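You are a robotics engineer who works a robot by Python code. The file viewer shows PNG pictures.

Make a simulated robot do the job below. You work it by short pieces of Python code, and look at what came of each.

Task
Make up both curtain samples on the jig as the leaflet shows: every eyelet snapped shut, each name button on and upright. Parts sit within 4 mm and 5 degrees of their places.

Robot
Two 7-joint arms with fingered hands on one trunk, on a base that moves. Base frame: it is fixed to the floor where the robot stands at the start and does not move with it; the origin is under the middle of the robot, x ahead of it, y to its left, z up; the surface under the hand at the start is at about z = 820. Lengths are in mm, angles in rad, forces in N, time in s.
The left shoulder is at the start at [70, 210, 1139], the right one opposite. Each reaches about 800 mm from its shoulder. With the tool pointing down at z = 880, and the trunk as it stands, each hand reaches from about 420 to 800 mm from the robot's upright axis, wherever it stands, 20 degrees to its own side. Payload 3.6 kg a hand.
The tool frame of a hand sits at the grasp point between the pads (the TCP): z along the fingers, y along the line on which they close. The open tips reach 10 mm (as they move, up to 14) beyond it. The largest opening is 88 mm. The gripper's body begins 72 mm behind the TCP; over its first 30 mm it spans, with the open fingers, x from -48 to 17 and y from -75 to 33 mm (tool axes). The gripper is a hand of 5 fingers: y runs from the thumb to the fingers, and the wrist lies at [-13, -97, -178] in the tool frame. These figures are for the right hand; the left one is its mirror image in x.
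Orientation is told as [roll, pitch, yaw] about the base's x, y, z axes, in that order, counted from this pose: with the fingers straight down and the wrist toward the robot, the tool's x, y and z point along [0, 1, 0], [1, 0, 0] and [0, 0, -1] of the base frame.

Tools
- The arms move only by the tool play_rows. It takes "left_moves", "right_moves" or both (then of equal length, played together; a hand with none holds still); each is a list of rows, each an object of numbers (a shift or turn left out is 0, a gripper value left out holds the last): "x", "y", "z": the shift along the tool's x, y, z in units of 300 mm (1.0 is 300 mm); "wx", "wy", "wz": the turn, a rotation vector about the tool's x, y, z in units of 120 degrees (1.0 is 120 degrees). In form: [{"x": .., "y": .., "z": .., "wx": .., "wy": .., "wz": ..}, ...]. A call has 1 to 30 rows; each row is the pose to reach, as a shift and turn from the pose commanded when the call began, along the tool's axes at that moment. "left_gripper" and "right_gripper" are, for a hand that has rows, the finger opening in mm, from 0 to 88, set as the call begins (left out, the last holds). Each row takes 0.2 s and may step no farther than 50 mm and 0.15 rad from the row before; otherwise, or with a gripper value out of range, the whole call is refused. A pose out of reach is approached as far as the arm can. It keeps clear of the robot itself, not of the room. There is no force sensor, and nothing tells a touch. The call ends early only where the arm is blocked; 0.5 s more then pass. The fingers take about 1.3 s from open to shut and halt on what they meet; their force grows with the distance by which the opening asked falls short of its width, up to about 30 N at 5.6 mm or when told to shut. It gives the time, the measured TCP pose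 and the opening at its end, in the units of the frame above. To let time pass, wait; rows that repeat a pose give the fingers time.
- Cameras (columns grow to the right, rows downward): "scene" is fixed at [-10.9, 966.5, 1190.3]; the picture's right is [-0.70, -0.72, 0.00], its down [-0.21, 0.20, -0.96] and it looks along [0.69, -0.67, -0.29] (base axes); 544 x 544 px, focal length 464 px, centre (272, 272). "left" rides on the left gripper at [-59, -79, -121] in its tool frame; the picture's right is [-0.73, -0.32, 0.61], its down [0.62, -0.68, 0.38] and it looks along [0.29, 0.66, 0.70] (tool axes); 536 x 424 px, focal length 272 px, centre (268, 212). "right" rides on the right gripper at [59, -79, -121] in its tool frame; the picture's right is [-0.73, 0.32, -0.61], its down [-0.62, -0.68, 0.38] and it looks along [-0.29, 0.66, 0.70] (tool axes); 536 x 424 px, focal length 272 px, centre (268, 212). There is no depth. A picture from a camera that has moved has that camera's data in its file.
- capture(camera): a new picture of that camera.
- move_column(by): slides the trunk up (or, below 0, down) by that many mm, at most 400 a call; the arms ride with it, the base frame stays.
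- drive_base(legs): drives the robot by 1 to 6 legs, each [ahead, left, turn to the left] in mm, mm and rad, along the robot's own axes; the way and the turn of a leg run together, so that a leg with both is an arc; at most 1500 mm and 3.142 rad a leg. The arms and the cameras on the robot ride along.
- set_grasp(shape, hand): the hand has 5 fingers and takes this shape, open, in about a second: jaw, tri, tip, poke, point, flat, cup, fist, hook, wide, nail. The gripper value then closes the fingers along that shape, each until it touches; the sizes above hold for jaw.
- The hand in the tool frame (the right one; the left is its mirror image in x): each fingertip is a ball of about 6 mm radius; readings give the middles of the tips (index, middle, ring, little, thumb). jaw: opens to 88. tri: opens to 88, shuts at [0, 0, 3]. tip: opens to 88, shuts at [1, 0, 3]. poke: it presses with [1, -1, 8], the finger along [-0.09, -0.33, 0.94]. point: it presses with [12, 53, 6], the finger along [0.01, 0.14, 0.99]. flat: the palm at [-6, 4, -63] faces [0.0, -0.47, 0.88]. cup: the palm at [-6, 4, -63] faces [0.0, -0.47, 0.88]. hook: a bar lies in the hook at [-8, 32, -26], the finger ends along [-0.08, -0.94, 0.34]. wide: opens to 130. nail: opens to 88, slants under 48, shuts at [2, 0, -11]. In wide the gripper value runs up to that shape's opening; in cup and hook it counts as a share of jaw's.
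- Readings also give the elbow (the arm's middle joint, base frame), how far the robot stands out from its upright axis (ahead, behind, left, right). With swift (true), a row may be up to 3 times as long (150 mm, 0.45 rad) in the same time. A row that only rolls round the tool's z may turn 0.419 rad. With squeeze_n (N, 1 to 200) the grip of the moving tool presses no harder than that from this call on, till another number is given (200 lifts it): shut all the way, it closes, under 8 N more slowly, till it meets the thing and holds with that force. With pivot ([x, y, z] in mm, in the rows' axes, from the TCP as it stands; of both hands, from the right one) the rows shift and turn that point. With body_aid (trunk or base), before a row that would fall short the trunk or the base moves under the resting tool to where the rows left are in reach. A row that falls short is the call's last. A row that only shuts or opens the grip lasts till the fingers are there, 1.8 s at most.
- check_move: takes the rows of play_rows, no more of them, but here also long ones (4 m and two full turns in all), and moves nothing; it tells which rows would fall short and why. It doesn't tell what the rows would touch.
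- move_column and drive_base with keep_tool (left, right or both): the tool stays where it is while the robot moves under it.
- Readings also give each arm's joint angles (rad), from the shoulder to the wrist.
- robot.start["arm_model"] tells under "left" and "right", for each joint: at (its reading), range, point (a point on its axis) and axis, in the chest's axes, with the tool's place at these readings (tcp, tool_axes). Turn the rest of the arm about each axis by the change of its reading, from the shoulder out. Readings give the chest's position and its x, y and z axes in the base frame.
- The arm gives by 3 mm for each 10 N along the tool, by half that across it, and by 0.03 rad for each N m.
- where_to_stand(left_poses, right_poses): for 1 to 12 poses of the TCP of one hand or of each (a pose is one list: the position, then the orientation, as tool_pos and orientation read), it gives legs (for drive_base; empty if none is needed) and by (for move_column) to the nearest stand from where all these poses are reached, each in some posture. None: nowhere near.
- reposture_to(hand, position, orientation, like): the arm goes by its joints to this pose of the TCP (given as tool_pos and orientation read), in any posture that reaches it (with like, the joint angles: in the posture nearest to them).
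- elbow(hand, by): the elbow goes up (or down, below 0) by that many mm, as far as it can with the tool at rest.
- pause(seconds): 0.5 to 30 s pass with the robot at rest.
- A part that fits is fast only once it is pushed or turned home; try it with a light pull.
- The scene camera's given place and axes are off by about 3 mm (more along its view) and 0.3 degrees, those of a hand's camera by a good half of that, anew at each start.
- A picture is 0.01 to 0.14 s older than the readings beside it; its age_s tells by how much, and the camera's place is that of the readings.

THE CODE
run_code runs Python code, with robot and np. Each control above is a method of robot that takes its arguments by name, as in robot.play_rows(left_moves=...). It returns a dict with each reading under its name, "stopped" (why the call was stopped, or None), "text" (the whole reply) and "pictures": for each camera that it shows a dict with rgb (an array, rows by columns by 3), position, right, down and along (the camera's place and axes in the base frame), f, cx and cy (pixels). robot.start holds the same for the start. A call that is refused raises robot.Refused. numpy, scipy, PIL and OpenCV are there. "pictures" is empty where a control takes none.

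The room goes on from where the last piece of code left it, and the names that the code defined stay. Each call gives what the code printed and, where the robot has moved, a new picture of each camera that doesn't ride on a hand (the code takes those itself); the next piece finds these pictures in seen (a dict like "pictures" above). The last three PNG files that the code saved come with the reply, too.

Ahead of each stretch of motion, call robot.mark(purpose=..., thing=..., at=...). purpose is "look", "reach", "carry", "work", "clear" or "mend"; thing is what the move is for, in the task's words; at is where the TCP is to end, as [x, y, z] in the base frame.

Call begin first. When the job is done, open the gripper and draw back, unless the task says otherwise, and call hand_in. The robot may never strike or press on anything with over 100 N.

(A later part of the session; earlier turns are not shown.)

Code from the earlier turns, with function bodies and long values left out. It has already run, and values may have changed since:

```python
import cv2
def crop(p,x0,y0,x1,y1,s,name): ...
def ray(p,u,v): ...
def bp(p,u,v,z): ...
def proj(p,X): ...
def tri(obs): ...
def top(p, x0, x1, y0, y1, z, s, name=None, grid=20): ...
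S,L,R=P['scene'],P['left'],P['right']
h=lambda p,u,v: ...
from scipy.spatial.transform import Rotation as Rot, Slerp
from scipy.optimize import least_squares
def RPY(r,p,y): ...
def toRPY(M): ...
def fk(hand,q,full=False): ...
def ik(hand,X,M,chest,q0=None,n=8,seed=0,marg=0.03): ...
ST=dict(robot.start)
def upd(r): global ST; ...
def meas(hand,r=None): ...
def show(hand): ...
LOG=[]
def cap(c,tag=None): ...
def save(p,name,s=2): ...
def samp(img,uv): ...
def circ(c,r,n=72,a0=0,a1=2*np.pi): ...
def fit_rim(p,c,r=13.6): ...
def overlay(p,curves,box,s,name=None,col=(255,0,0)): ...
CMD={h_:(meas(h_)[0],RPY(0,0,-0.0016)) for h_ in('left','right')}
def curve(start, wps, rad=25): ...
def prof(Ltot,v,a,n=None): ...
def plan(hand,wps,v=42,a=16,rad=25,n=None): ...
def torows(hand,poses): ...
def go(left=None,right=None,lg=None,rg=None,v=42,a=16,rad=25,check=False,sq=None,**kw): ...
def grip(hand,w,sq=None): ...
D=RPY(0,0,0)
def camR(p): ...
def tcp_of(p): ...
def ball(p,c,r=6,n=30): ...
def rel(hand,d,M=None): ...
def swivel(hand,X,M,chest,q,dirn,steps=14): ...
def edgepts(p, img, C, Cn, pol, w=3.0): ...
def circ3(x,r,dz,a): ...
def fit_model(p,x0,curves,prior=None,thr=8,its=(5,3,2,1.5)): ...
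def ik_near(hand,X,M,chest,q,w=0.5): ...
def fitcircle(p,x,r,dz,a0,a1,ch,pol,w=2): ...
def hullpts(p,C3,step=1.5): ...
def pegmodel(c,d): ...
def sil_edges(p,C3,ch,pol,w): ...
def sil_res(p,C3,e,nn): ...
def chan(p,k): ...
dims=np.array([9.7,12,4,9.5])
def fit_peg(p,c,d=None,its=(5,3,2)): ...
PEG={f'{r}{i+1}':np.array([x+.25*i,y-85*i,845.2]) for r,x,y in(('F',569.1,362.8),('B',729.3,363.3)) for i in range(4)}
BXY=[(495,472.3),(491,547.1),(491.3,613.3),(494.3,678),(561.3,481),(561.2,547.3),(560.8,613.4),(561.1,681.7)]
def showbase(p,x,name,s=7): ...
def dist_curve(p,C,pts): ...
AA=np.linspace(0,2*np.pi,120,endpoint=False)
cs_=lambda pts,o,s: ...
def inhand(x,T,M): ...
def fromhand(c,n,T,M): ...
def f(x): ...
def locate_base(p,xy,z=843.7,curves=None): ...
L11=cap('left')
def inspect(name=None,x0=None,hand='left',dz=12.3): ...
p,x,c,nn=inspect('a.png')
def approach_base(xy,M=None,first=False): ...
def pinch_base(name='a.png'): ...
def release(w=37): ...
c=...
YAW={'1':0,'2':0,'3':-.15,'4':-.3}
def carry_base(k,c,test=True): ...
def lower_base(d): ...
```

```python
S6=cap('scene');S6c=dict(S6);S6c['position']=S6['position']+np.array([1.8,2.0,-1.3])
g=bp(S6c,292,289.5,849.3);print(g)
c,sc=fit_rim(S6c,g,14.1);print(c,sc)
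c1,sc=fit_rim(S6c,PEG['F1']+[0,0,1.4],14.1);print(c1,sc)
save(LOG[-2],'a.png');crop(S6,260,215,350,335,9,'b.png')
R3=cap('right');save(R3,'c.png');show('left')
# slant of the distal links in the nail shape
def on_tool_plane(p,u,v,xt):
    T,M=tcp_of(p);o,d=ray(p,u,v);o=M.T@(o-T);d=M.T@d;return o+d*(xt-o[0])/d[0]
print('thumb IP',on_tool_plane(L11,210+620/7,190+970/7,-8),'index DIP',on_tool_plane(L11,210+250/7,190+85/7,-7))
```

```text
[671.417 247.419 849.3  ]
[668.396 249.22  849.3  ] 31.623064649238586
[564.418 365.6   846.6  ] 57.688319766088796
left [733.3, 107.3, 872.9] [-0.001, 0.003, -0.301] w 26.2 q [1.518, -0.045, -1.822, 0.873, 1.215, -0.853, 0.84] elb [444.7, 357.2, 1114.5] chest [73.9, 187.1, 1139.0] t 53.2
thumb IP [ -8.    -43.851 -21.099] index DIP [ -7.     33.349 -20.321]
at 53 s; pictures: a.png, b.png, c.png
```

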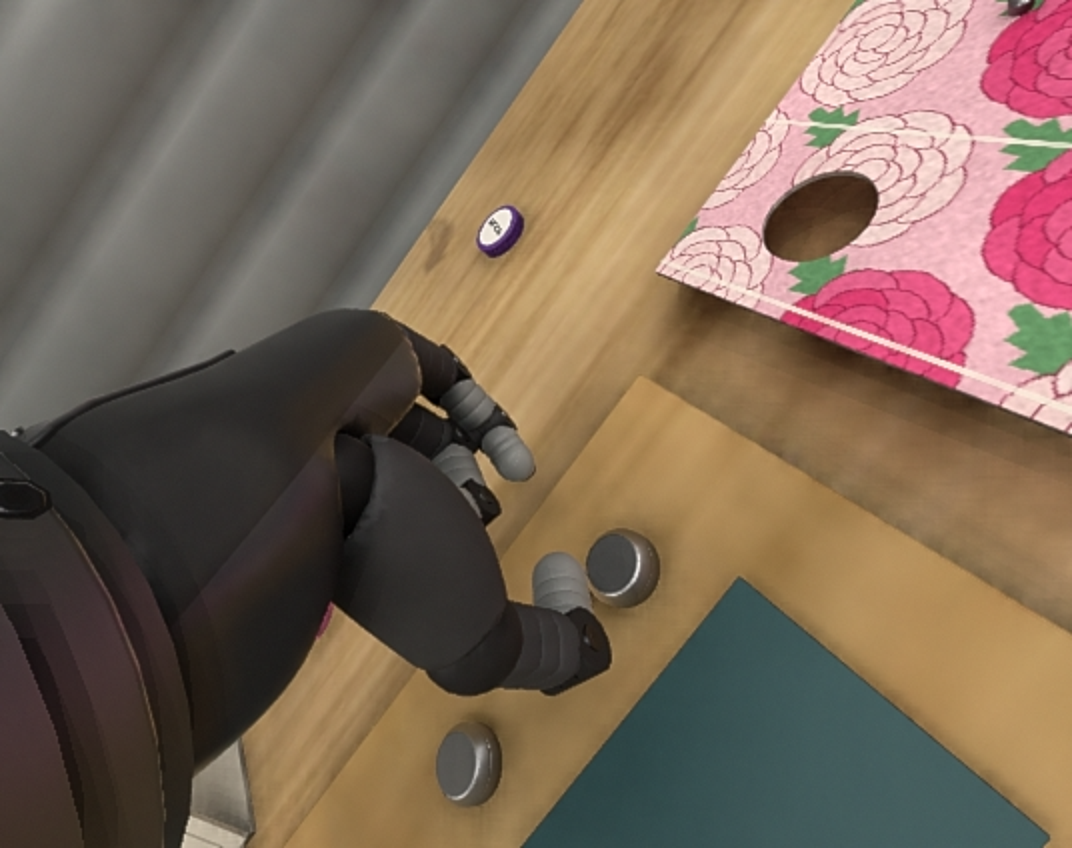

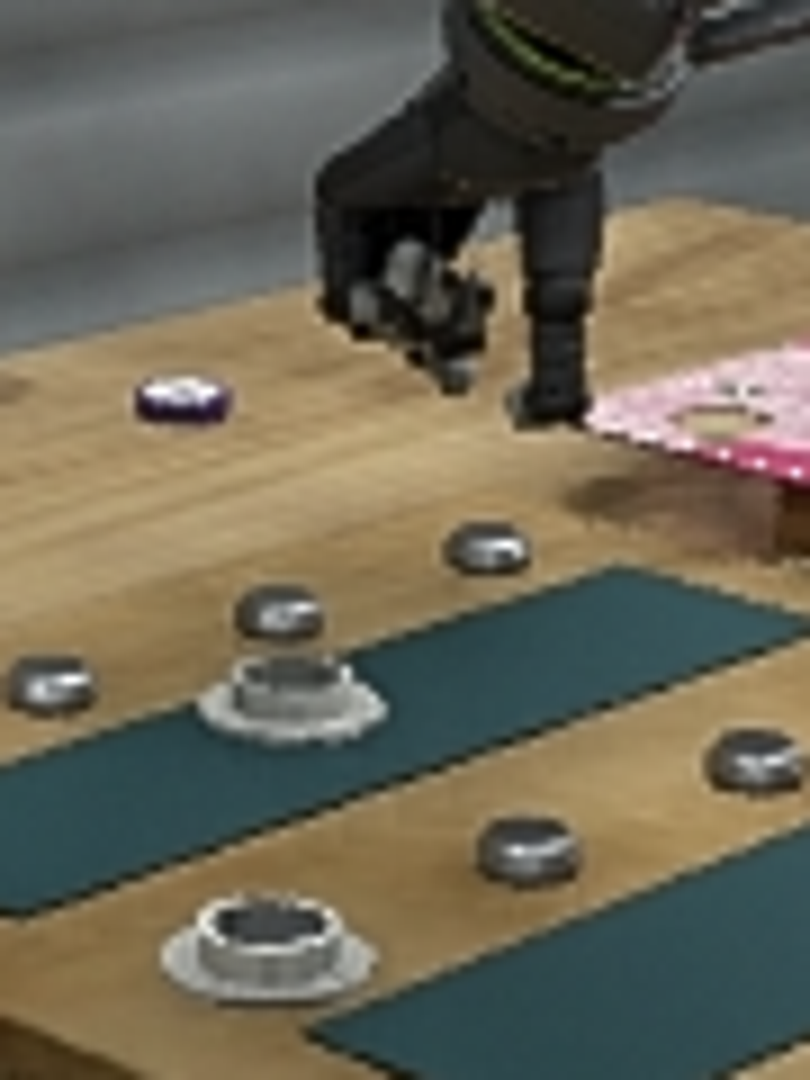

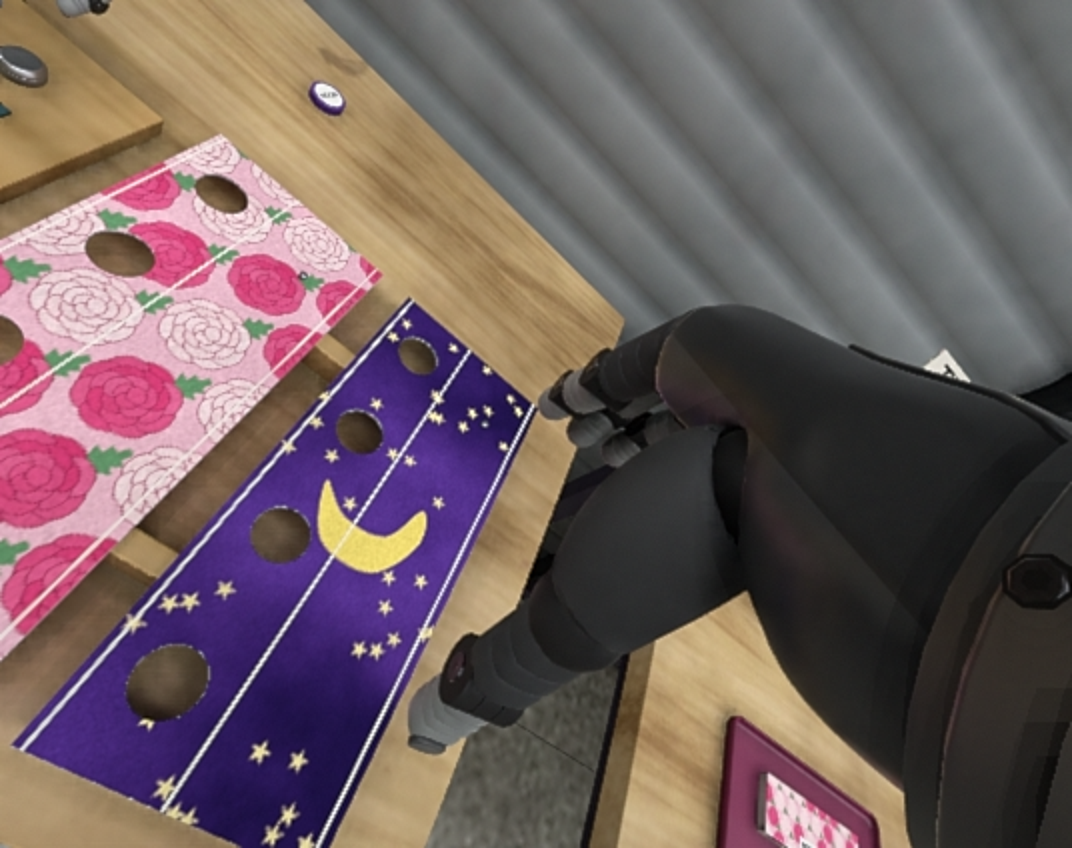

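```python
M=RPY(0,0,-.7)
r=go(left=[((673,246,872),M)],check=True)
if 'every row' in r['text']:
    robot.mark(purpose='mend',thing='white eyelet base that slipped onto the felt',at=[673,246,834])
    go(left=[((673,246,872),M)],lg=47);print(ST['left_fingertips'])
    p=cap('left');T,Mt=tcp_of(p);print(T)
    c,sc=fit_rim(p,[673,246,849.4],14.1);print(c,sc)
    BCW=[(12.7,0,-180,176,'white',1),(23.3,-8.1,-180,60,'white',-1)]
    x,e,n=fit_model(p,np.r_[c,0,0],BCW,prior=(np.r_[c,0,0],np.array([9,9,9,.002,.002])),its=(3,2,1.5));print(x,e,n)
    overlay(p,[ball(p,T+Mt@np.array(f)) for f in ST['left_fingertips']]+[circ3(x,15.5,0,AA),circ3(x,23.3,-8.1,AA)],(200,170,380,350),6,'a.png');Lf=p
```

```text
every row is in reach
left fingertips at the last pose, as now bent (base frame): [[687.0, 233.0, 882.0], [675.0, 253.0, 912.0], [682.0, 266.0, 919.0], [687.0, 274.0, 924.0], [657.0, 258.0, 883.0]]
left n 6 at [674.3 247.8 872.3] err [1.3 1.8 0.3] [-0.     0.001  0.   ] w 47.1 t 55.1
[[-0.2, 28.6, -10.4], [6.7, -3.6, -38.9], [20.5, -5.7, -47.4], [29.1, -7.2, -52.5], [-0.9, -29.9, -10.4]]
[674.068 246.615 872.708]
[676.119 249.125 849.4  ] 14.030129425163544
[675.431 248.607 851.264   0.     -0.   ] 0.5318507257102866 36
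at 55 s; pictures: scene, a.png
```

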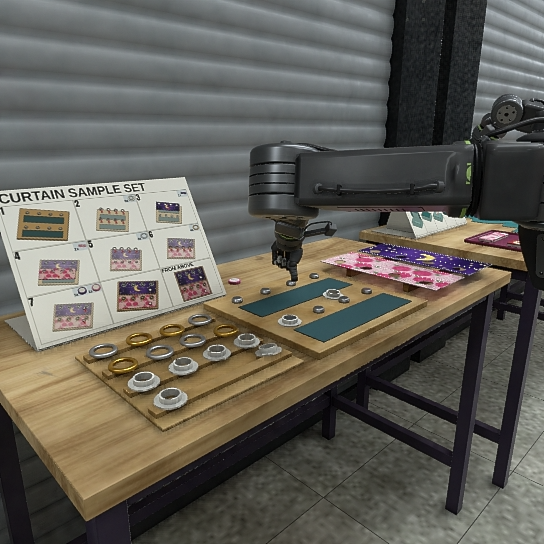

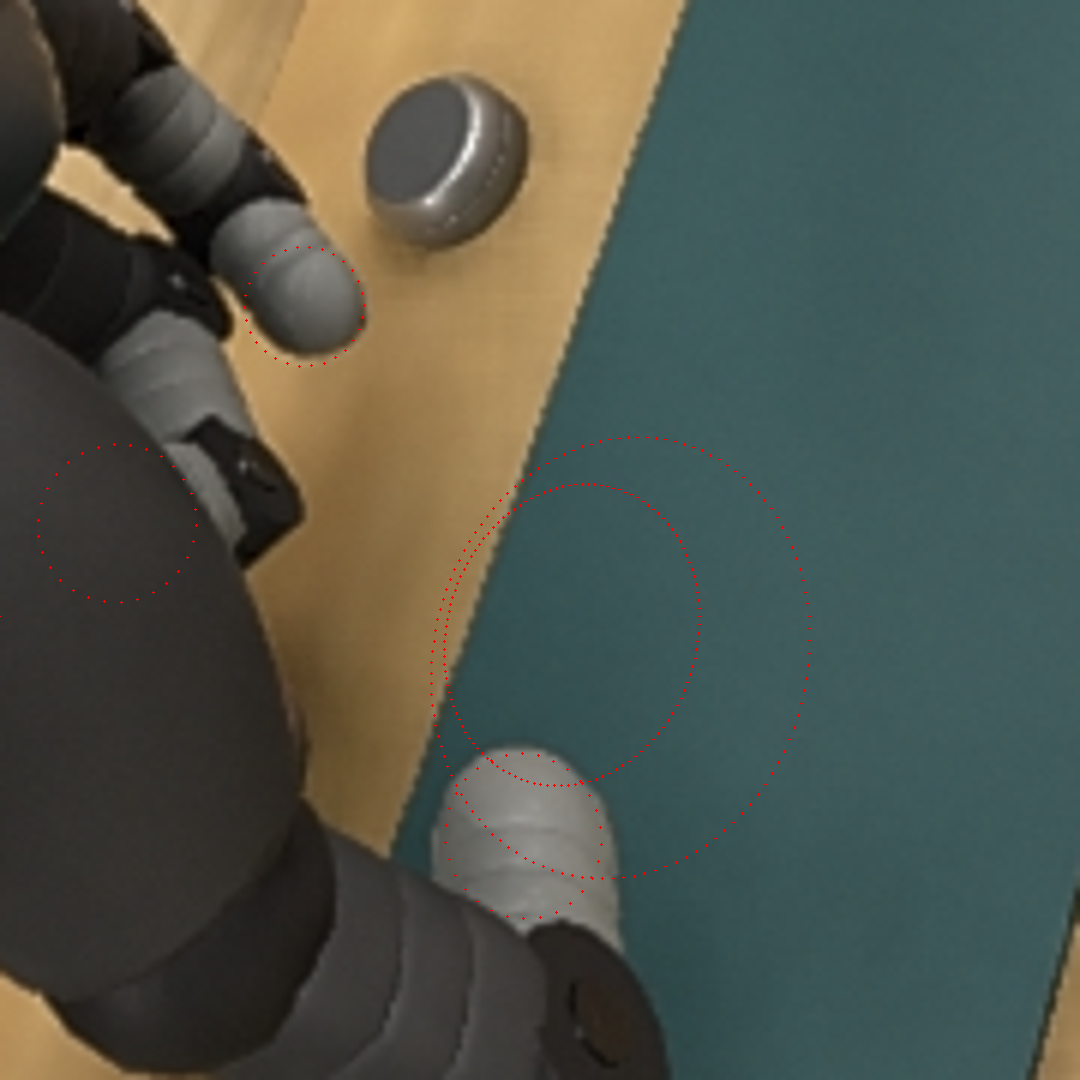

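```python
S7=cap('scene');crop(S7,270,250,380,335,10,'a.png');p=cap('left');save(p,'b.png');crop(seen['scene'],270,250,380,335,10,'c.png');print(ST['clock'],S7['age_s'])
```

```text
55.1 0.024
at 55 s; pictures: a.png, b.png, c.png
```

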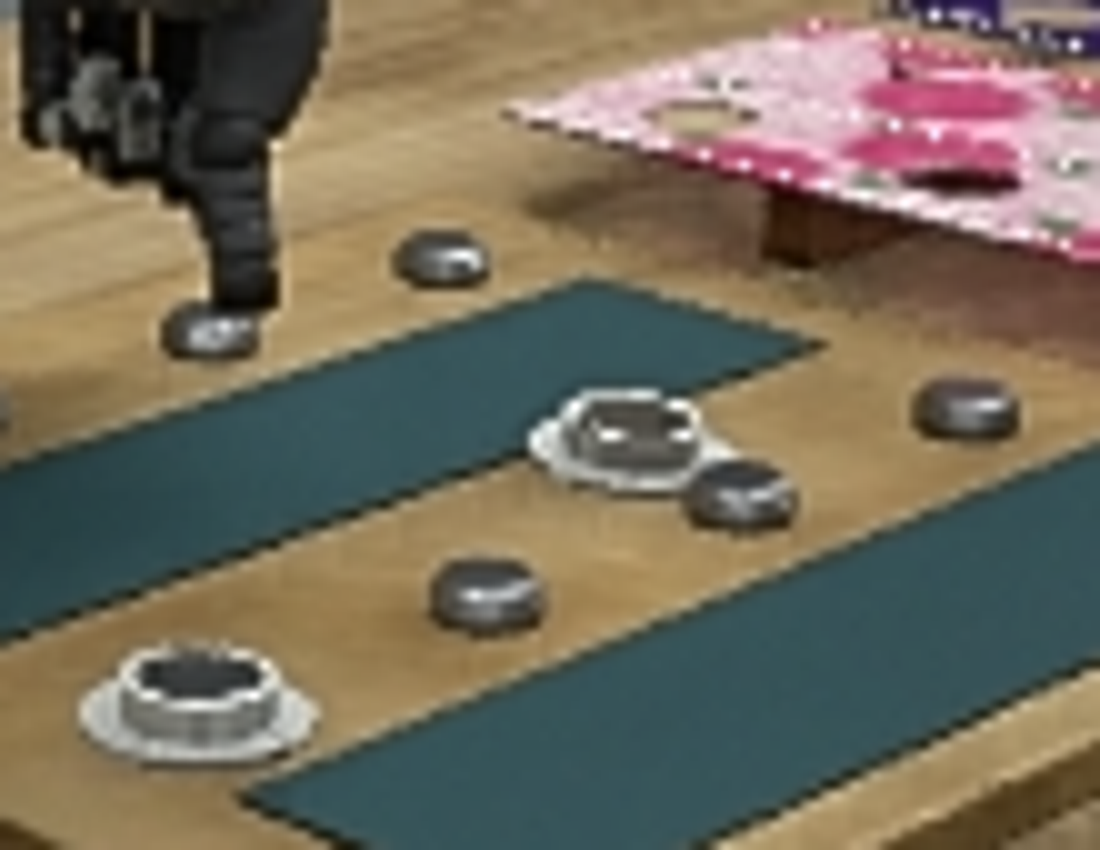

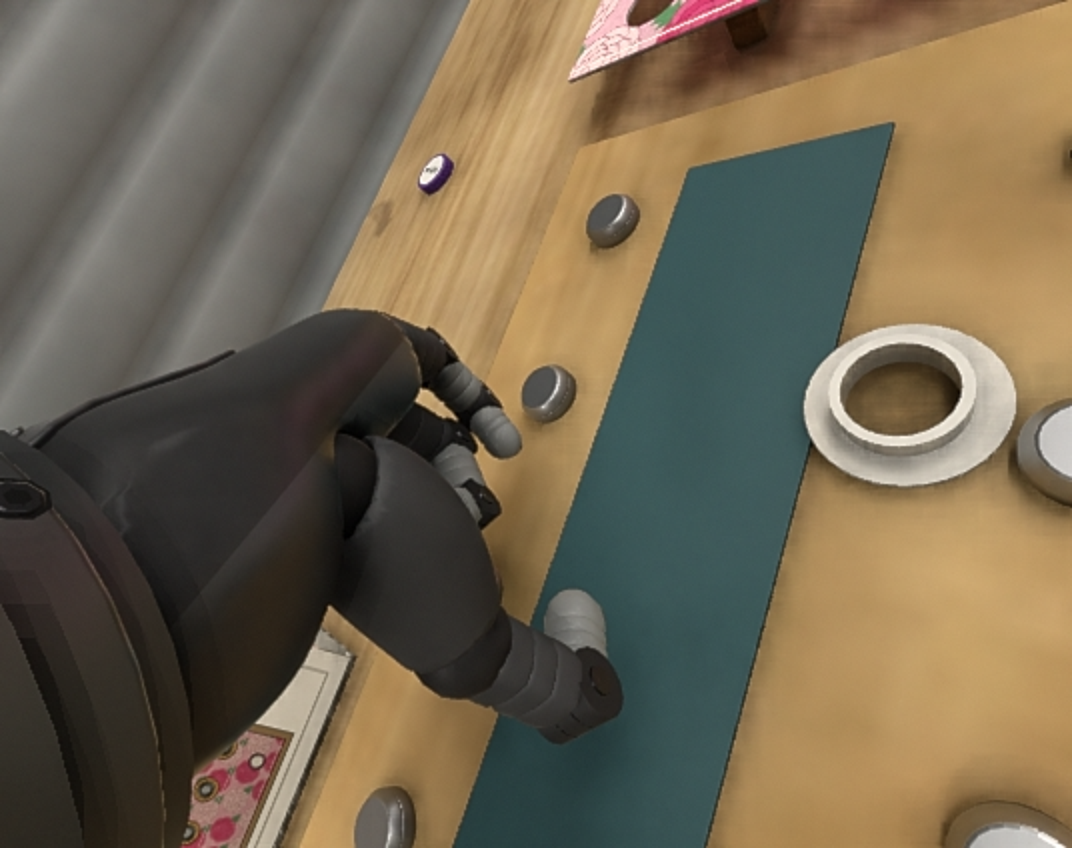

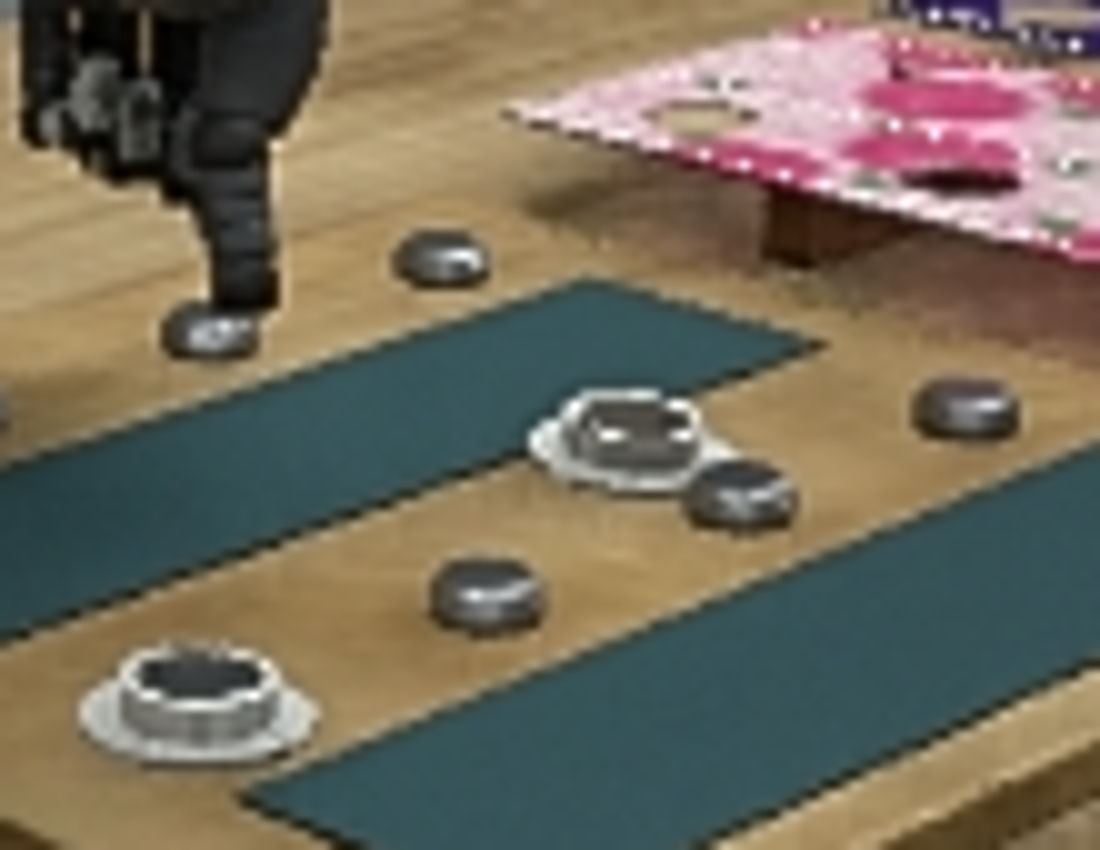

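```python
g=bp(p,902/2,393/2,848);print(g)
c,sc=fit_rim(p,g,14.1);print(c,sc)
BCW=[(12.7,0,-180,176,'white',1),(23.3,-8.1,-180,176,'white',-1)]
x,e,n=fit_model(p,np.r_[c,0,-.05],BCW,its=(4,3,2,1.5));print(x,e,n);showbase(p,x,'b.png')
for k in('B3','B4','B2'):
    cc,r_,e,n_=fit_peg(p,PEG[k]);print(k,cc-PEG[k],round(r_,2))
xb=x.copy();M=RPY(0,0,-1.4)
r=go(left=[((x[0],x[1],866),M)],check=True)
if 'every row' in r['text']:
    robot.mark(purpose='mend',thing='white eyelet base that slipped onto the jig',at=[x[0],x[1],833])
    go(left=[((x[0],x[1],866),M)]);show('left')
    p=cap('left');T,Mt=tcp_of(p);print(T)
    x,e,n=fit_model(p,xb,[(12.7,0,-180,176,'white',1),(23.3,-8.1,-230,-60,'white',-1)],prior=(xb,np.array([9,9,.3,.01,.01])),its=(4,3,2,1.5));print(x,e,n)
    overlay(p,[ball(p,T+Mt@np.array(f)) for f in ST['left_fingertips']]+[circ3(x,15.5,0,AA),circ3(x,23.3,-8.1,AA)],(200,170,380,350),6,'a.png');Lf=p
```

```text
[604.456 186.915 848.   ]
[605.259 186.35  848.   ] 155.4155915791479
[606.202 184.389 844.911  -0.007  -0.066] 0.29972095619636063 180
B3 [-1.776  0.894  0.   ] 0.29
B4 [-1.342  1.46   0.   ] 0.29
B2 [-1.865  0.554  0.   ] 0.35
every row is in reach
left fingertips at the last pose, as now bent (base frame): [[611.0, 156.0, 876.0], [612.0, 189.0, 906.0], [626.0, 194.0, 913.0], [634.0, 196.0, 918.0], [601.0, 214.0, 877.0]]
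left n 8 at [606.8 184.3 866.1] err [ 0.6 -0.1  0.1] [0.001 0.003 0.001] w 47.1 t 57.2
left [606.8, 184.3, 866.1] [-0.003, 0.002, -1.399] w 47.1 q [1.428, 0.468, -1.667, 1.466, 1.777, -0.815, -0.534] elb [421.8, 512.4, 1100.7] chest [73.1, 187.5, 1143.0] t 57.2
[607.576 183.887 867.375]
[607.079 183.625 845.542  -0.006  -0.074] 0.19732054628311282 138
at 57 s; pictures: scene, b.png, a.png
```

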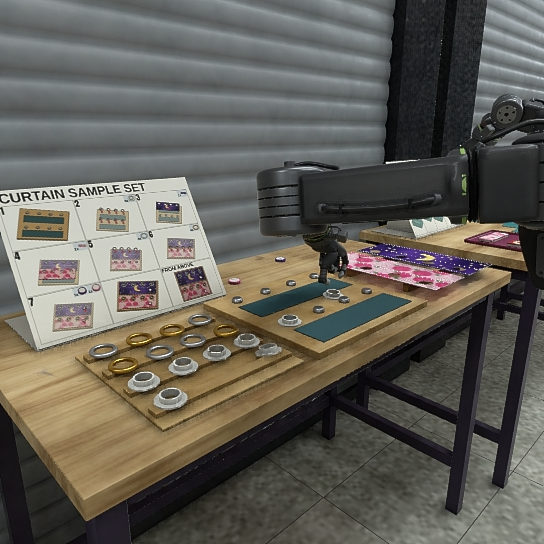

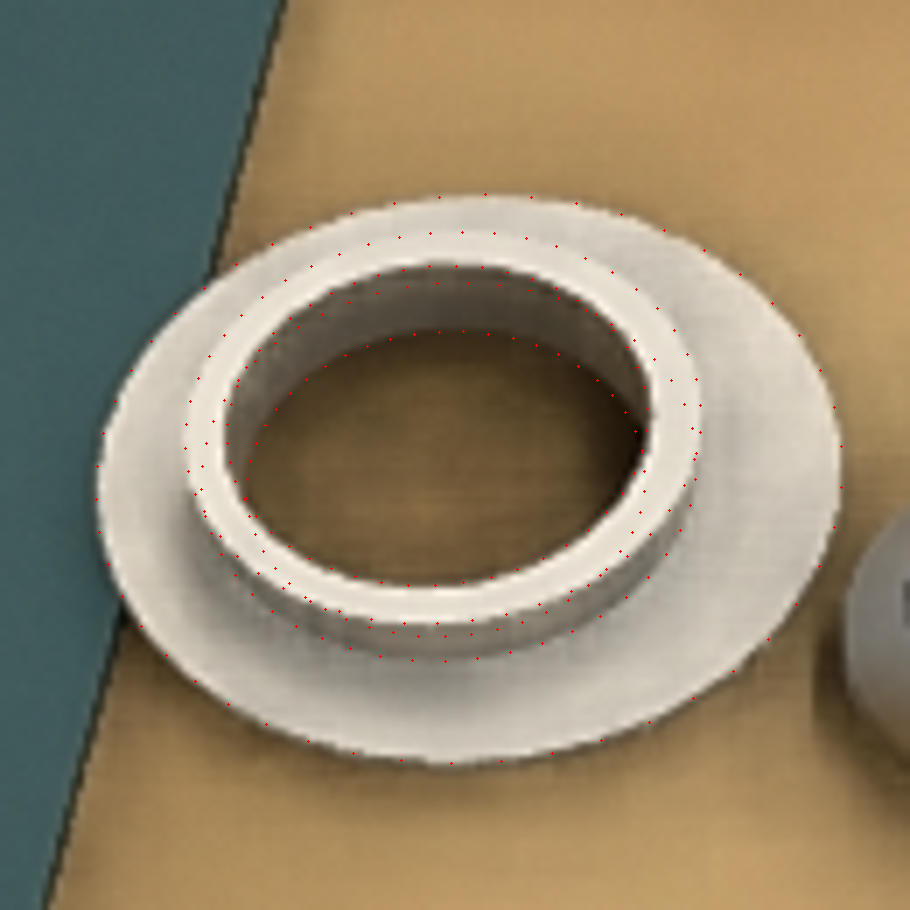

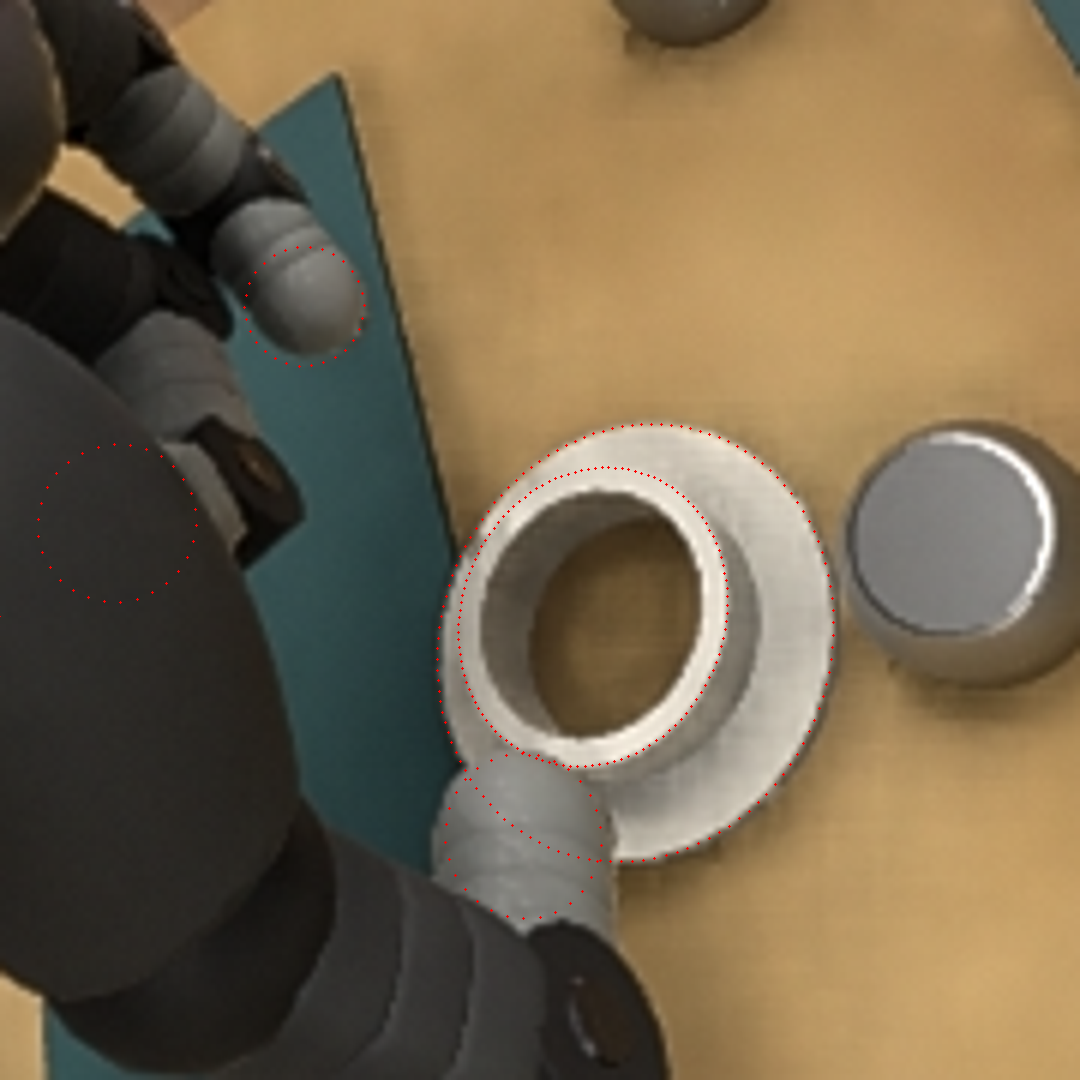

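```python
def uniq(cam):
    out=[]
    for p in ([L] if cam=='left' else [R])+LOG:
        if p.get('cam')==cam and all(np.linalg.norm(p['position']-q['position'])>15 or np.linalg.norm(p['along']-q['along'])>.1 for q in out):out.append(p)
    return out
def handmask(p):
    if '_mask' not in p:
        m=np.zeros(p['rgb'].shape[:2],np.uint8)
        poly=np.array([(0,205),(60,183),(150,152),(195,150),(225,165),(275,205),(322,232),(322,310),(345,360),(335,385),(300,370),(170,320),(110,424),(0,424)])
        if p['cam']=='right':poly[:,0]=536-poly[:,0]
        cv2.fillPoly(m,[poly],1);p['_mask']=m
    return p['_mask']
def moved(p,dt,dr,mt=np.zeros(3),mr=np.zeros(3)):
    C=camR(p);C2=Rot.from_rotvec(dr).as_matrix()@C@Rot.from_rotvec(mr).as_matrix()
    q=dict(p);q['position']=p['position']+dt+C@mt;q['right'],q['down'],q['along']=C2.T;return q
def box(x0,x1,y0,y1,z0,z1,n=2): return np.array([(a,b,c) for a in(x0,x1) for b in(y0,y1) for c in(z0,z1)],float)
# G: jig x,y,yaw, peg top z, rt, rb, hc, jig z, felt z, dy, dx, felt x0,x1 (rel. to its row), felt half length
G0=np.array([569.5,235.5,0.002,845.2,9.7,12,4,835.7,838.4,85,160,-105,-31,150])
def jigparts(G):
    c,s_=np.cos(G[2]),np.sin(G[2]);tf=lambda P_:np.c_[G[0]+c*P_[:,0]-s_*P_[:,1],G[1]+s_*P_[:,0]+c*P_[:,1],P_[:,2]];out={}
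    for r,x in(('F',0),('B',G[10])):
        for i in range(4):out[f'{r}{i+1}']=tf(pegmodel(np.array([x,(1.5-i)*G[9],G[3]]),(G[4],G[5],G[6],G[3]-G[7])))
        out['felt'+r]=tf(box(x+G[11],x+G[12],-G[13],G[13],G[7],G[8]))
    return out
def box_edges(p,Bx,w):
    u=proj(p,Bx);dep=(Bx-p['position'])@p['along']
    cen=Bx.mean(0);E=[];lo=Bx[::2];hi=Bx[1::2]
    for i,j in((0,1),(1,3),(3,2),(2,0)):
        mid=(lo[i]+lo[j])/2;out=mid-cen;out[2]=0;out/=np.linalg.norm(out);near=(p['position']-mid)@out>0
        ii,jj=(2*i,2*j) if near else(2*i+1,2*j+1)
        t=np.linspace(.03,.97,int(np.linalg.norm(Bx[ii]-Bx[jj])/5))[:,None];C=Bx[ii]*(1-t)+Bx[jj]*t
        ok=(C-p['position'])@p['along']>30;C=C[ok]
        if len(C)<4:continue
        uu=proj(p,C);ok=(uu[:,0]>4)&(uu[:,0]<p['rgb'].shape[1]-4)&(uu[:,1]>4)&(uu[:,1]<p['rgb'].shape[0]-4);C=C[ok]
        if len(C)<4:continue
        e,nn,st=edgepts(p,chan(p,'rmb'),C,C+out,1,w);ok=(st>15)&(handmask(p)[np.clip(e[:,1].astype(int),0,423),np.clip(e[:,0].astype(int),0,535)]==0);ok[0]=ok[-1]=False
        if ok.sum()>2:E.append((ii,jj,e[ok],nn[ok]))
    return E
def line_res(p,A,B,e,nn):
    a=A-p['position'];b=B-p['position'];n=np.cross(a,b);C=np.array([p['right'],p['down'],p['along']]);l=C@n;l=l/np.hypot(l[0],l[1]);l*=np.sign(l[:2]@nn[0])
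    return -(l[0]*(e[:,0]-p['cx'])+l[1]*(e[:,1]-p['cy'])+l[2]*p['f'])
def collect(p,parts,w,skip=()):
    out=[]
    for k,C in parts.items():
        if k in skip:continue
        if k.startswith('felt'):out+=[(k,'l',E) for E in box_edges(p,C,w)];continue
        if ((C-p['position'])@p['along']).min()<40:continue
        u=proj(p,C);H,W=p['rgb'].shape[:2]
        if u.min()<3 or u[:,0].max()>W-3 or u[:,1].max()>H-3 or handmask(p)[u[:,1].astype(int),u[:,0].astype(int)].mean()>.02:continue
        e,nn=sil_edges(p,C,'rmb',1,w)
        if len(e)>15:out.append((k,'s',(e[::2],nn[::2])))
    return out
def resid(p,parts,obs):
    return np.concatenate([sil_res(p,parts[k],*E) if t=='s' else line_res(p,parts[k][E[0]],parts[k][E[1]],E[2],E[3]) for k,t,E in obs]+[np.zeros(0)])
VL=uniq('left');placedF1=[i for i,q in enumerate(LOG) if q is Lf][0]
print(len(VL),[np.round(q['position']) for q in VL])
def BA(V,G0,skipf,iters=(3,2),fixG=False):
    n=len(V);v=np.r_[G0,np.zeros(6),np.zeros(6*n)];ng=len(G0)
    for w in iters:
        cams=lambda v:[moved(p,v[ng+6+6*i:ng+9+6*i],v[ng+9+6*i:ng+12+6*i],v[ng:ng+3],v[ng+3:ng+6]) for i,p in enumerate(V)]
        for p in V:chan(p,'rmb');handmask(p)
        O=[collect(q,jigparts(v[:ng]),w,skipf(p)) for p,q in zip(V,cams(v))]
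        def f(v):
            parts=jigparts(v[:ng]);r_=np.concatenate([resid(q,parts,o) for q,o in zip(cams(v),O)])/.6
            r_=np.sign(r_)*np.sqrt(np.log1p(r_*r_*2)/2)
            return np.r_[r_,v[ng:ng+6]/np.r_[[1.5]*3,[.003]*3],(v[ng+6:].reshape(n,6)/np.r_[[.7]*3,[.002]*3]).ravel(),(v[:ng]-G0)/(1e-3 if fixG else 20)]
        s=least_squares(f,v,x_scale='jac',max_nfev=12);v=s.x
    return v,O,s
import time;t0=time.time()
idx={id(q):i for i,q in enumerate(LOG)};i10=idx[id(L11)]
v,O,s=BA(VL,G0,lambda p:('F1',) if idx.get(id(p),0)>i10+4 else())
print(time.time()-t0);print(v[:14]);print('mount',v[14:17],v[17:20]);print(v[20:].reshape(-1,6));print([sorted(set(k for k,_,_ in o)) for o in O])
cov=np.linalg.inv(s.jac.T@s.jac);print(np.sqrt(np.diag(cov))[:20])
```

```text
16 [array([ 256.,  401., 1147.]), array([ 328.,  590., 1147.]), array([ 414.,  411., 1007.]), array([418., 413., 967.]), array([ 490.,  304., 1034.]), array([412., 489., 999.]), array([411., 487., 957.]), array([ 481.,  488., 1011.]), array([ 466.,  468., 1001.]), array([494., 303., 994.]), array([493., 304., 955.]), array([415., 555., 989.]), array([413., 554., 954.]), array([642.,  73., 996.]), array([576., 252., 994.]), array([536., 252., 988.])]
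11.59699535369873
[ 569.983  235.331    0.002  843.834    9.634   12.199    3.918  834.925  836.627   85.043  160.319 -103.612  -30.054  149.725]
mount [ 0.432 -0.615 -0.022] [-0.002 -0.003  0.003]
[[ 0.158 -0.152  0.174  0.001 -0.    -0.001]
 [ 0.054 -0.124  0.194 -0.001  0.     0.   ]
 [-0.1   -0.02   0.13  -0.     0.001  0.001]
 [-0.851  0.542 -0.077  0.001 -0.001  0.001]
 [ 0.535 -0.428 -0.462 -0.     0.    -0.002]
 [ 0.364 -0.188  0.419 -0.001 -0.     0.001]
 [-0.001  0.357 -0.298  0.001  0.     0.   ]
 [ 0.    -0.018  0.011 -0.    -0.    -0.   ]
 [-0.    -0.     0.    -0.     0.    -0.   ]
 [-0.857  0.421  0.283 -0.     0.001 -0.   ]
 [ 0.73  -0.627  0.41   0.    -0.001 -0.   ]
 [-0.    -0.     0.    -0.     0.     0.   ]
 [-0.     0.     0.     0.    -0.     0.   ]
 [-0.266  0.3   -0.437  0.     0.001 -0.001]
 [ 0.594 -0.232  0.046 -0.    -0.001 -0.001]
 [-0.361  0.171 -0.386  0.002 -0.001  0.002]]
[['B1', 'B2', 'B3', 'F1', 'F2', 'F3', 'feltB', 'feltF'], ['B1', 'F1', 'feltB'], ['B1', 'F1', 'F2', 'feltB', 'feltF'], ['B1', 'F1', 'feltB', 'feltF'], ['B1', 'B2', 'B3', 'F2', 'feltB', 'feltF'], ['F1', 'feltB', 'feltF'], ['feltF'], ['feltF'], [], ['B1', 'B2', 'F2', 'feltB', 'feltF'], ['B1', 'B2', 'F2', 'feltB', 'feltF'], [], [], ['B3', 'feltB'], ['B4', 'feltB'], ['B3', 'F3', 'F4', 'feltB', 'feltF']]
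[0.6   0.585 0.002 1.528 0.148 0.04  0.21  1.52  1.521 0.144 0.272 0.185 0.081 0.24  1.011 0.764 1.116 0.001 0.001 0.001]
at 57 s; pictures: none, as the robot has not moved
```

```python
GJ=v[:14].copy();MOUNT={'left':(v[14:17].copy(),v[17:20].copy()),'right':(np.zeros(3),np.zeros(3))}
_tcp_nom=tcp_of
def cap(c,tag=None):
    r=robot.capture(camera=c);p=dict(r['pictures'][c]);p['cam']=c;p['tag']=tag
    if c!='scene':
        p['TM']=_tcp_nom(p);LOG.append(p);p=moved(p,np.zeros(3),np.zeros(3),*MOUNT[c])
    return p
def tcp_of(p): return p['TM'] if 'TM' in p else _tcp_nom(p)
JP=jigparts(GJ);PEG={k:np.r_[C[:48].mean(0)[:2],GJ[3]] for k,C in JP.items() if not k.startswith('felt')};dims=np.array([GJ[4],GJ[5],GJ[6],GJ[3]-GJ[7]]);print(PEG)
p=cap('left');T,Mt=tcp_of(p)
x,e,n=fit_model(p,x,[(12.7,0,-180,176,'white',1),(23.3,-8.1,-230,-60,'white',-1)],prior=(np.r_[x[:2],846.5,x[3:]],np.array([9,9,.05,.01,.01])),its=(3,2,1.5));print(x,T)
fcen=x[:3]-9*Rot.from_rotvec([x[3],x[4],0]).apply([0,0,1]);d=fcen[:2]-(T+Mt@[-.5,0.3,0])[:2];print(d)
go(left=[rel('left',(d[0],d[1],-18)),rel('left',(d[0],d[1],-35.3))],v=12,a=6);print(ST['left_fingertips'])
def arcs(yaw): 
    o=np.degrees(yaw);return [(12.7,0,-150+o,150+o,'white',1),(23.3,-8.1,-135+o,-35+o,'white',-1),(15.55,0,60+o,120+o,'white',-1)]
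def inspect(name=None,x0=None,hand='left',dz=12.3,s=6):
    p=cap(hand);T,M=tcp_of(p);yaw=toRPY(M)[2]
    x,e,n=fit_model(p,np.r_[T+M@[0,-1,-dz],0,0] if x0 is None else x0,arcs(yaw),its=(5,4,3,2,1.5));c,nn=inhand(x,T,M)
    print('base',x,'fit',round(e,2),n,'in tool',c,nn,'tcp',T)
    if name:overlay(p,[ball(p,T+M@np.array(f)) for f in ST[hand+'_fingertips']]+[circ3(x,15.5,0,AA),circ3(x,23.3,-8.1,AA)],(210,190,360,340),s,name)
    return p,x,c,nn
Pa,x,c,nn=inspect('a.png',x0=x)
```

```text
{'F1': array([569.678, 362.894, 843.834]), 'F2': array([569.881, 277.852, 843.834]), 'F3': array([570.084, 192.81 , 843.834]), 'F4': array([570.287, 107.767, 843.834]), 'B1': array([729.997, 363.277, 843.834]), 'B2': array([730.2  , 278.235, 843.834]), 'B3': array([730.403, 193.192, 843.834]), 'B4': array([730.606, 108.15 , 843.834])}
[606.733 183.87  846.499   0.001  -0.077] [607.576 183.887 867.375]
[0.291 0.367]
left n 5 at [606.6 184.4 831.6] err [ 0.1 -0.4  0.9] [0.001 0.003 0.001] w 47.1 t 58.7
[[-0.2, 28.6, -10.4], [6.7, -3.6, -38.9], [20.5, -5.7, -47.4], [29.1, -7.2, -52.5], [-0.9, -29.9, -10.4]]
base [607.183 183.819 844.716  -0.017  -0.078] fit 0.18 90 in tool [ -0.974   1.213 -12.734] [-0.075 -0.032 -0.997] tcp [607.918 185.197 831.982]
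at 59 s; pictures: scene, a.png
```

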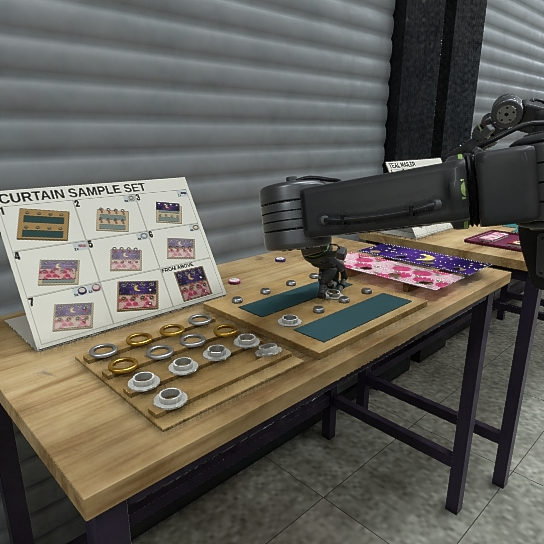

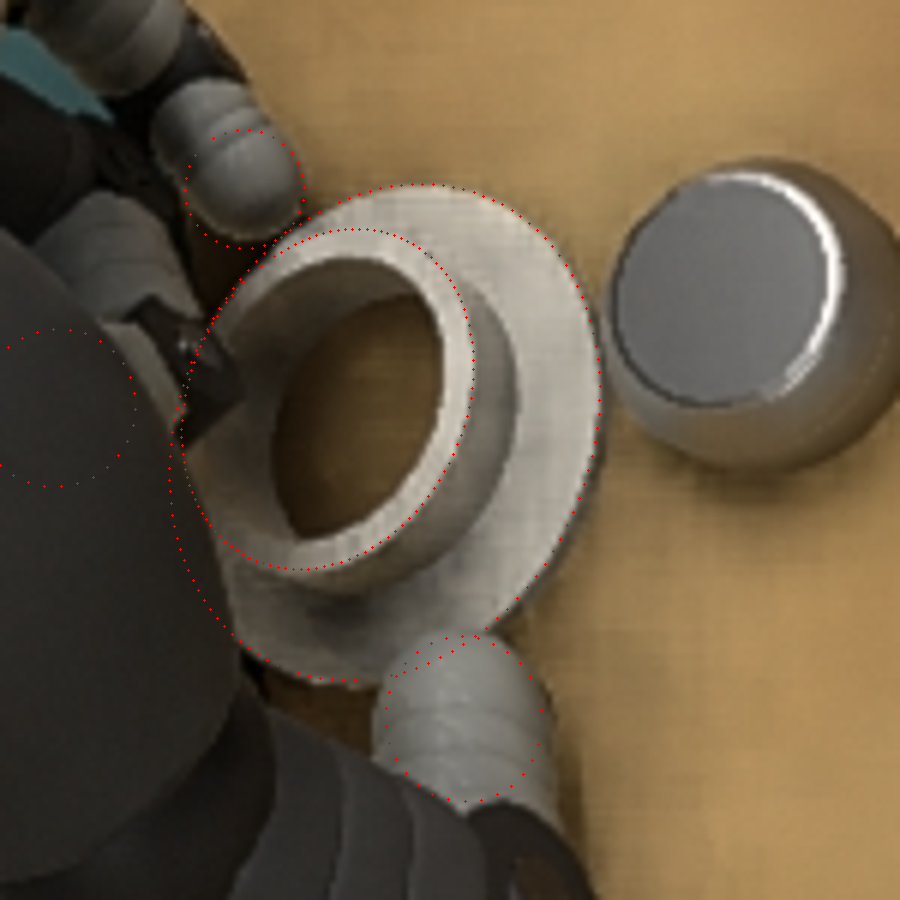

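```python
go(left=[rel('left',(0,0,-2.5))],v=8,a=8);print(ST['left_fingertips'])
Pb,x,c,nn=inspect('a.png',x0=x)
def shift(pa,pb,box):
    x0,y0,x1,y1=box;a=cv2.cvtColor(pa['rgb'],cv2.COLOR_RGB2GRAY).astype(np.float32);b=cv2.cvtColor(pb['rgb'],cv2.COLOR_RGB2GRAY).astype(np.float32)
    W=np.array([[1,0,x0],[0,1,y0]],np.float32);cc,W=cv2.findTransformECC(a[y0:y1,x0:x1],b,W,cv2.MOTION_TRANSLATION,(3,50,1e-5),None,1);return W[:,2]-[x0,y0],round(cc,3)
print('index',shift(Pa,Pb,(238,203,258,226)),'thumb',shift(Pa,Pb,(275,305,300,335)))
for q in(Pa,Pb):
    cc,r_,e,n_=fit_peg(q,PEG['F3']);print(cc-PEG['F3'],r_)
```

```text
left n 1 at [606.3 184.5 831.4] err [-0.2 -0.3  3.2] [0.002 0.002 0.001] w 47.3 t 59.1
[[-0.3, 29.1, -10.9], [6.7, -3.6, -38.9], [20.5, -5.7, -47.4], [29.1, -7.2, -52.5], [-0.9, -29.9, -10.4]]
base [607.096 183.985 844.853  -0.015  -0.079] fit 0.2 96 in tool [ -0.801   1.194 -13.088] [-0.075 -0.03  -0.997] tcp [607.68  185.318 831.766]
index (array([-0.073, -0.091]), 0.99) thumb (array([-0.285,  0.109]), 0.997)
[-0.135  0.379  0.   ] 0.23708584566884383
[-0.142  0.423  0.   ] 0.2391594745523058
at 59 s; pictures: scene, a.png
```

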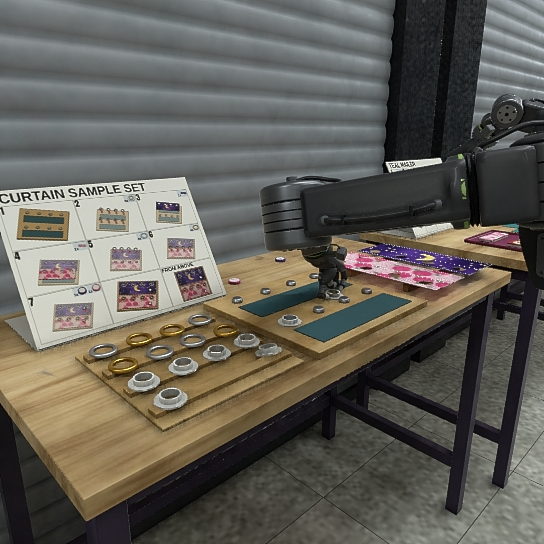

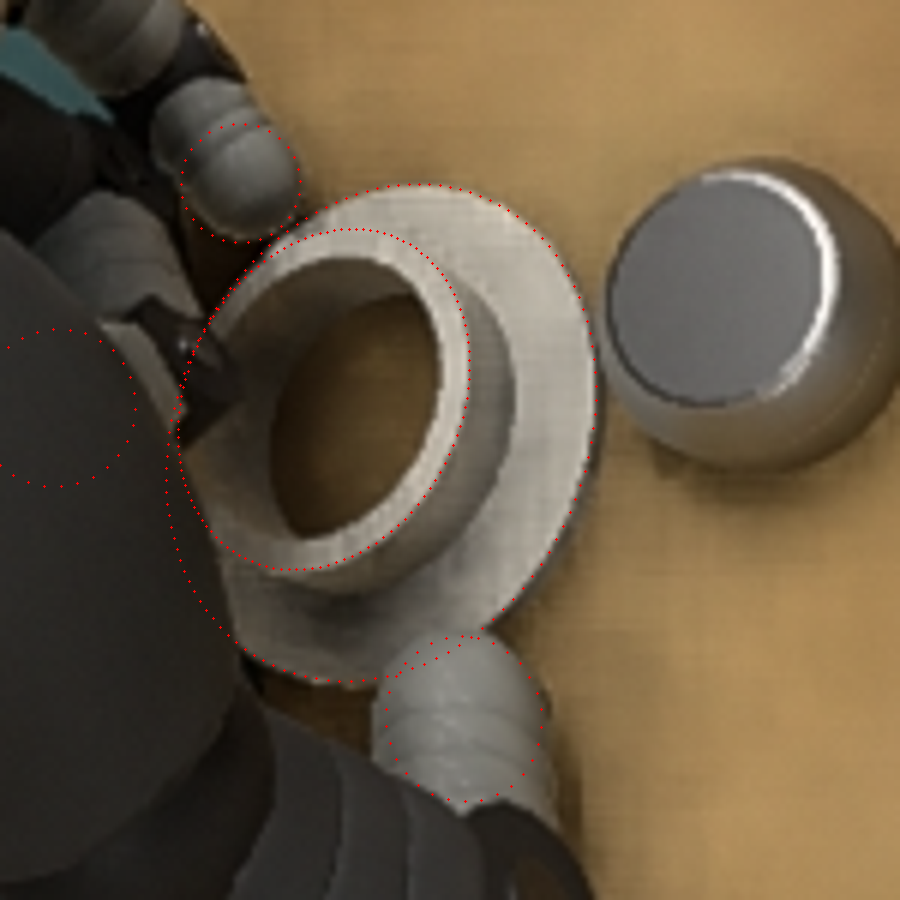

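```python
go(left=[rel('left',(0,0,2))],v=8,a=8,lg=34,sq=5);print(ST['left_fingertips'])
Pc,x,c,nn=inspect('a.png',x0=x);crop(cap('scene'),305,265,365,315,16,'b.png')
```

```text
left n 1 at [606.7 185.7 830.9] err [0.2 0.9 0.7] [0.001 0.003 0.001] w 41.0 t 59.9
[[-1.7, 26.4, -10.9], [7.2, -3.2, -41.6], [21.3, -5.8, -48.8], [29.7, -5.6, -54.2], [0.3, -26.9, -11.7]]
base [606.102 182.615 845.683  -0.016  -0.085] fit 0.14 84 in tool [ -0.654   2.164 -13.131] [-0.08  -0.03  -0.996] tcp [606.386 184.871 832.554]
at 60 s; pictures: scene, a.png, b.png
```

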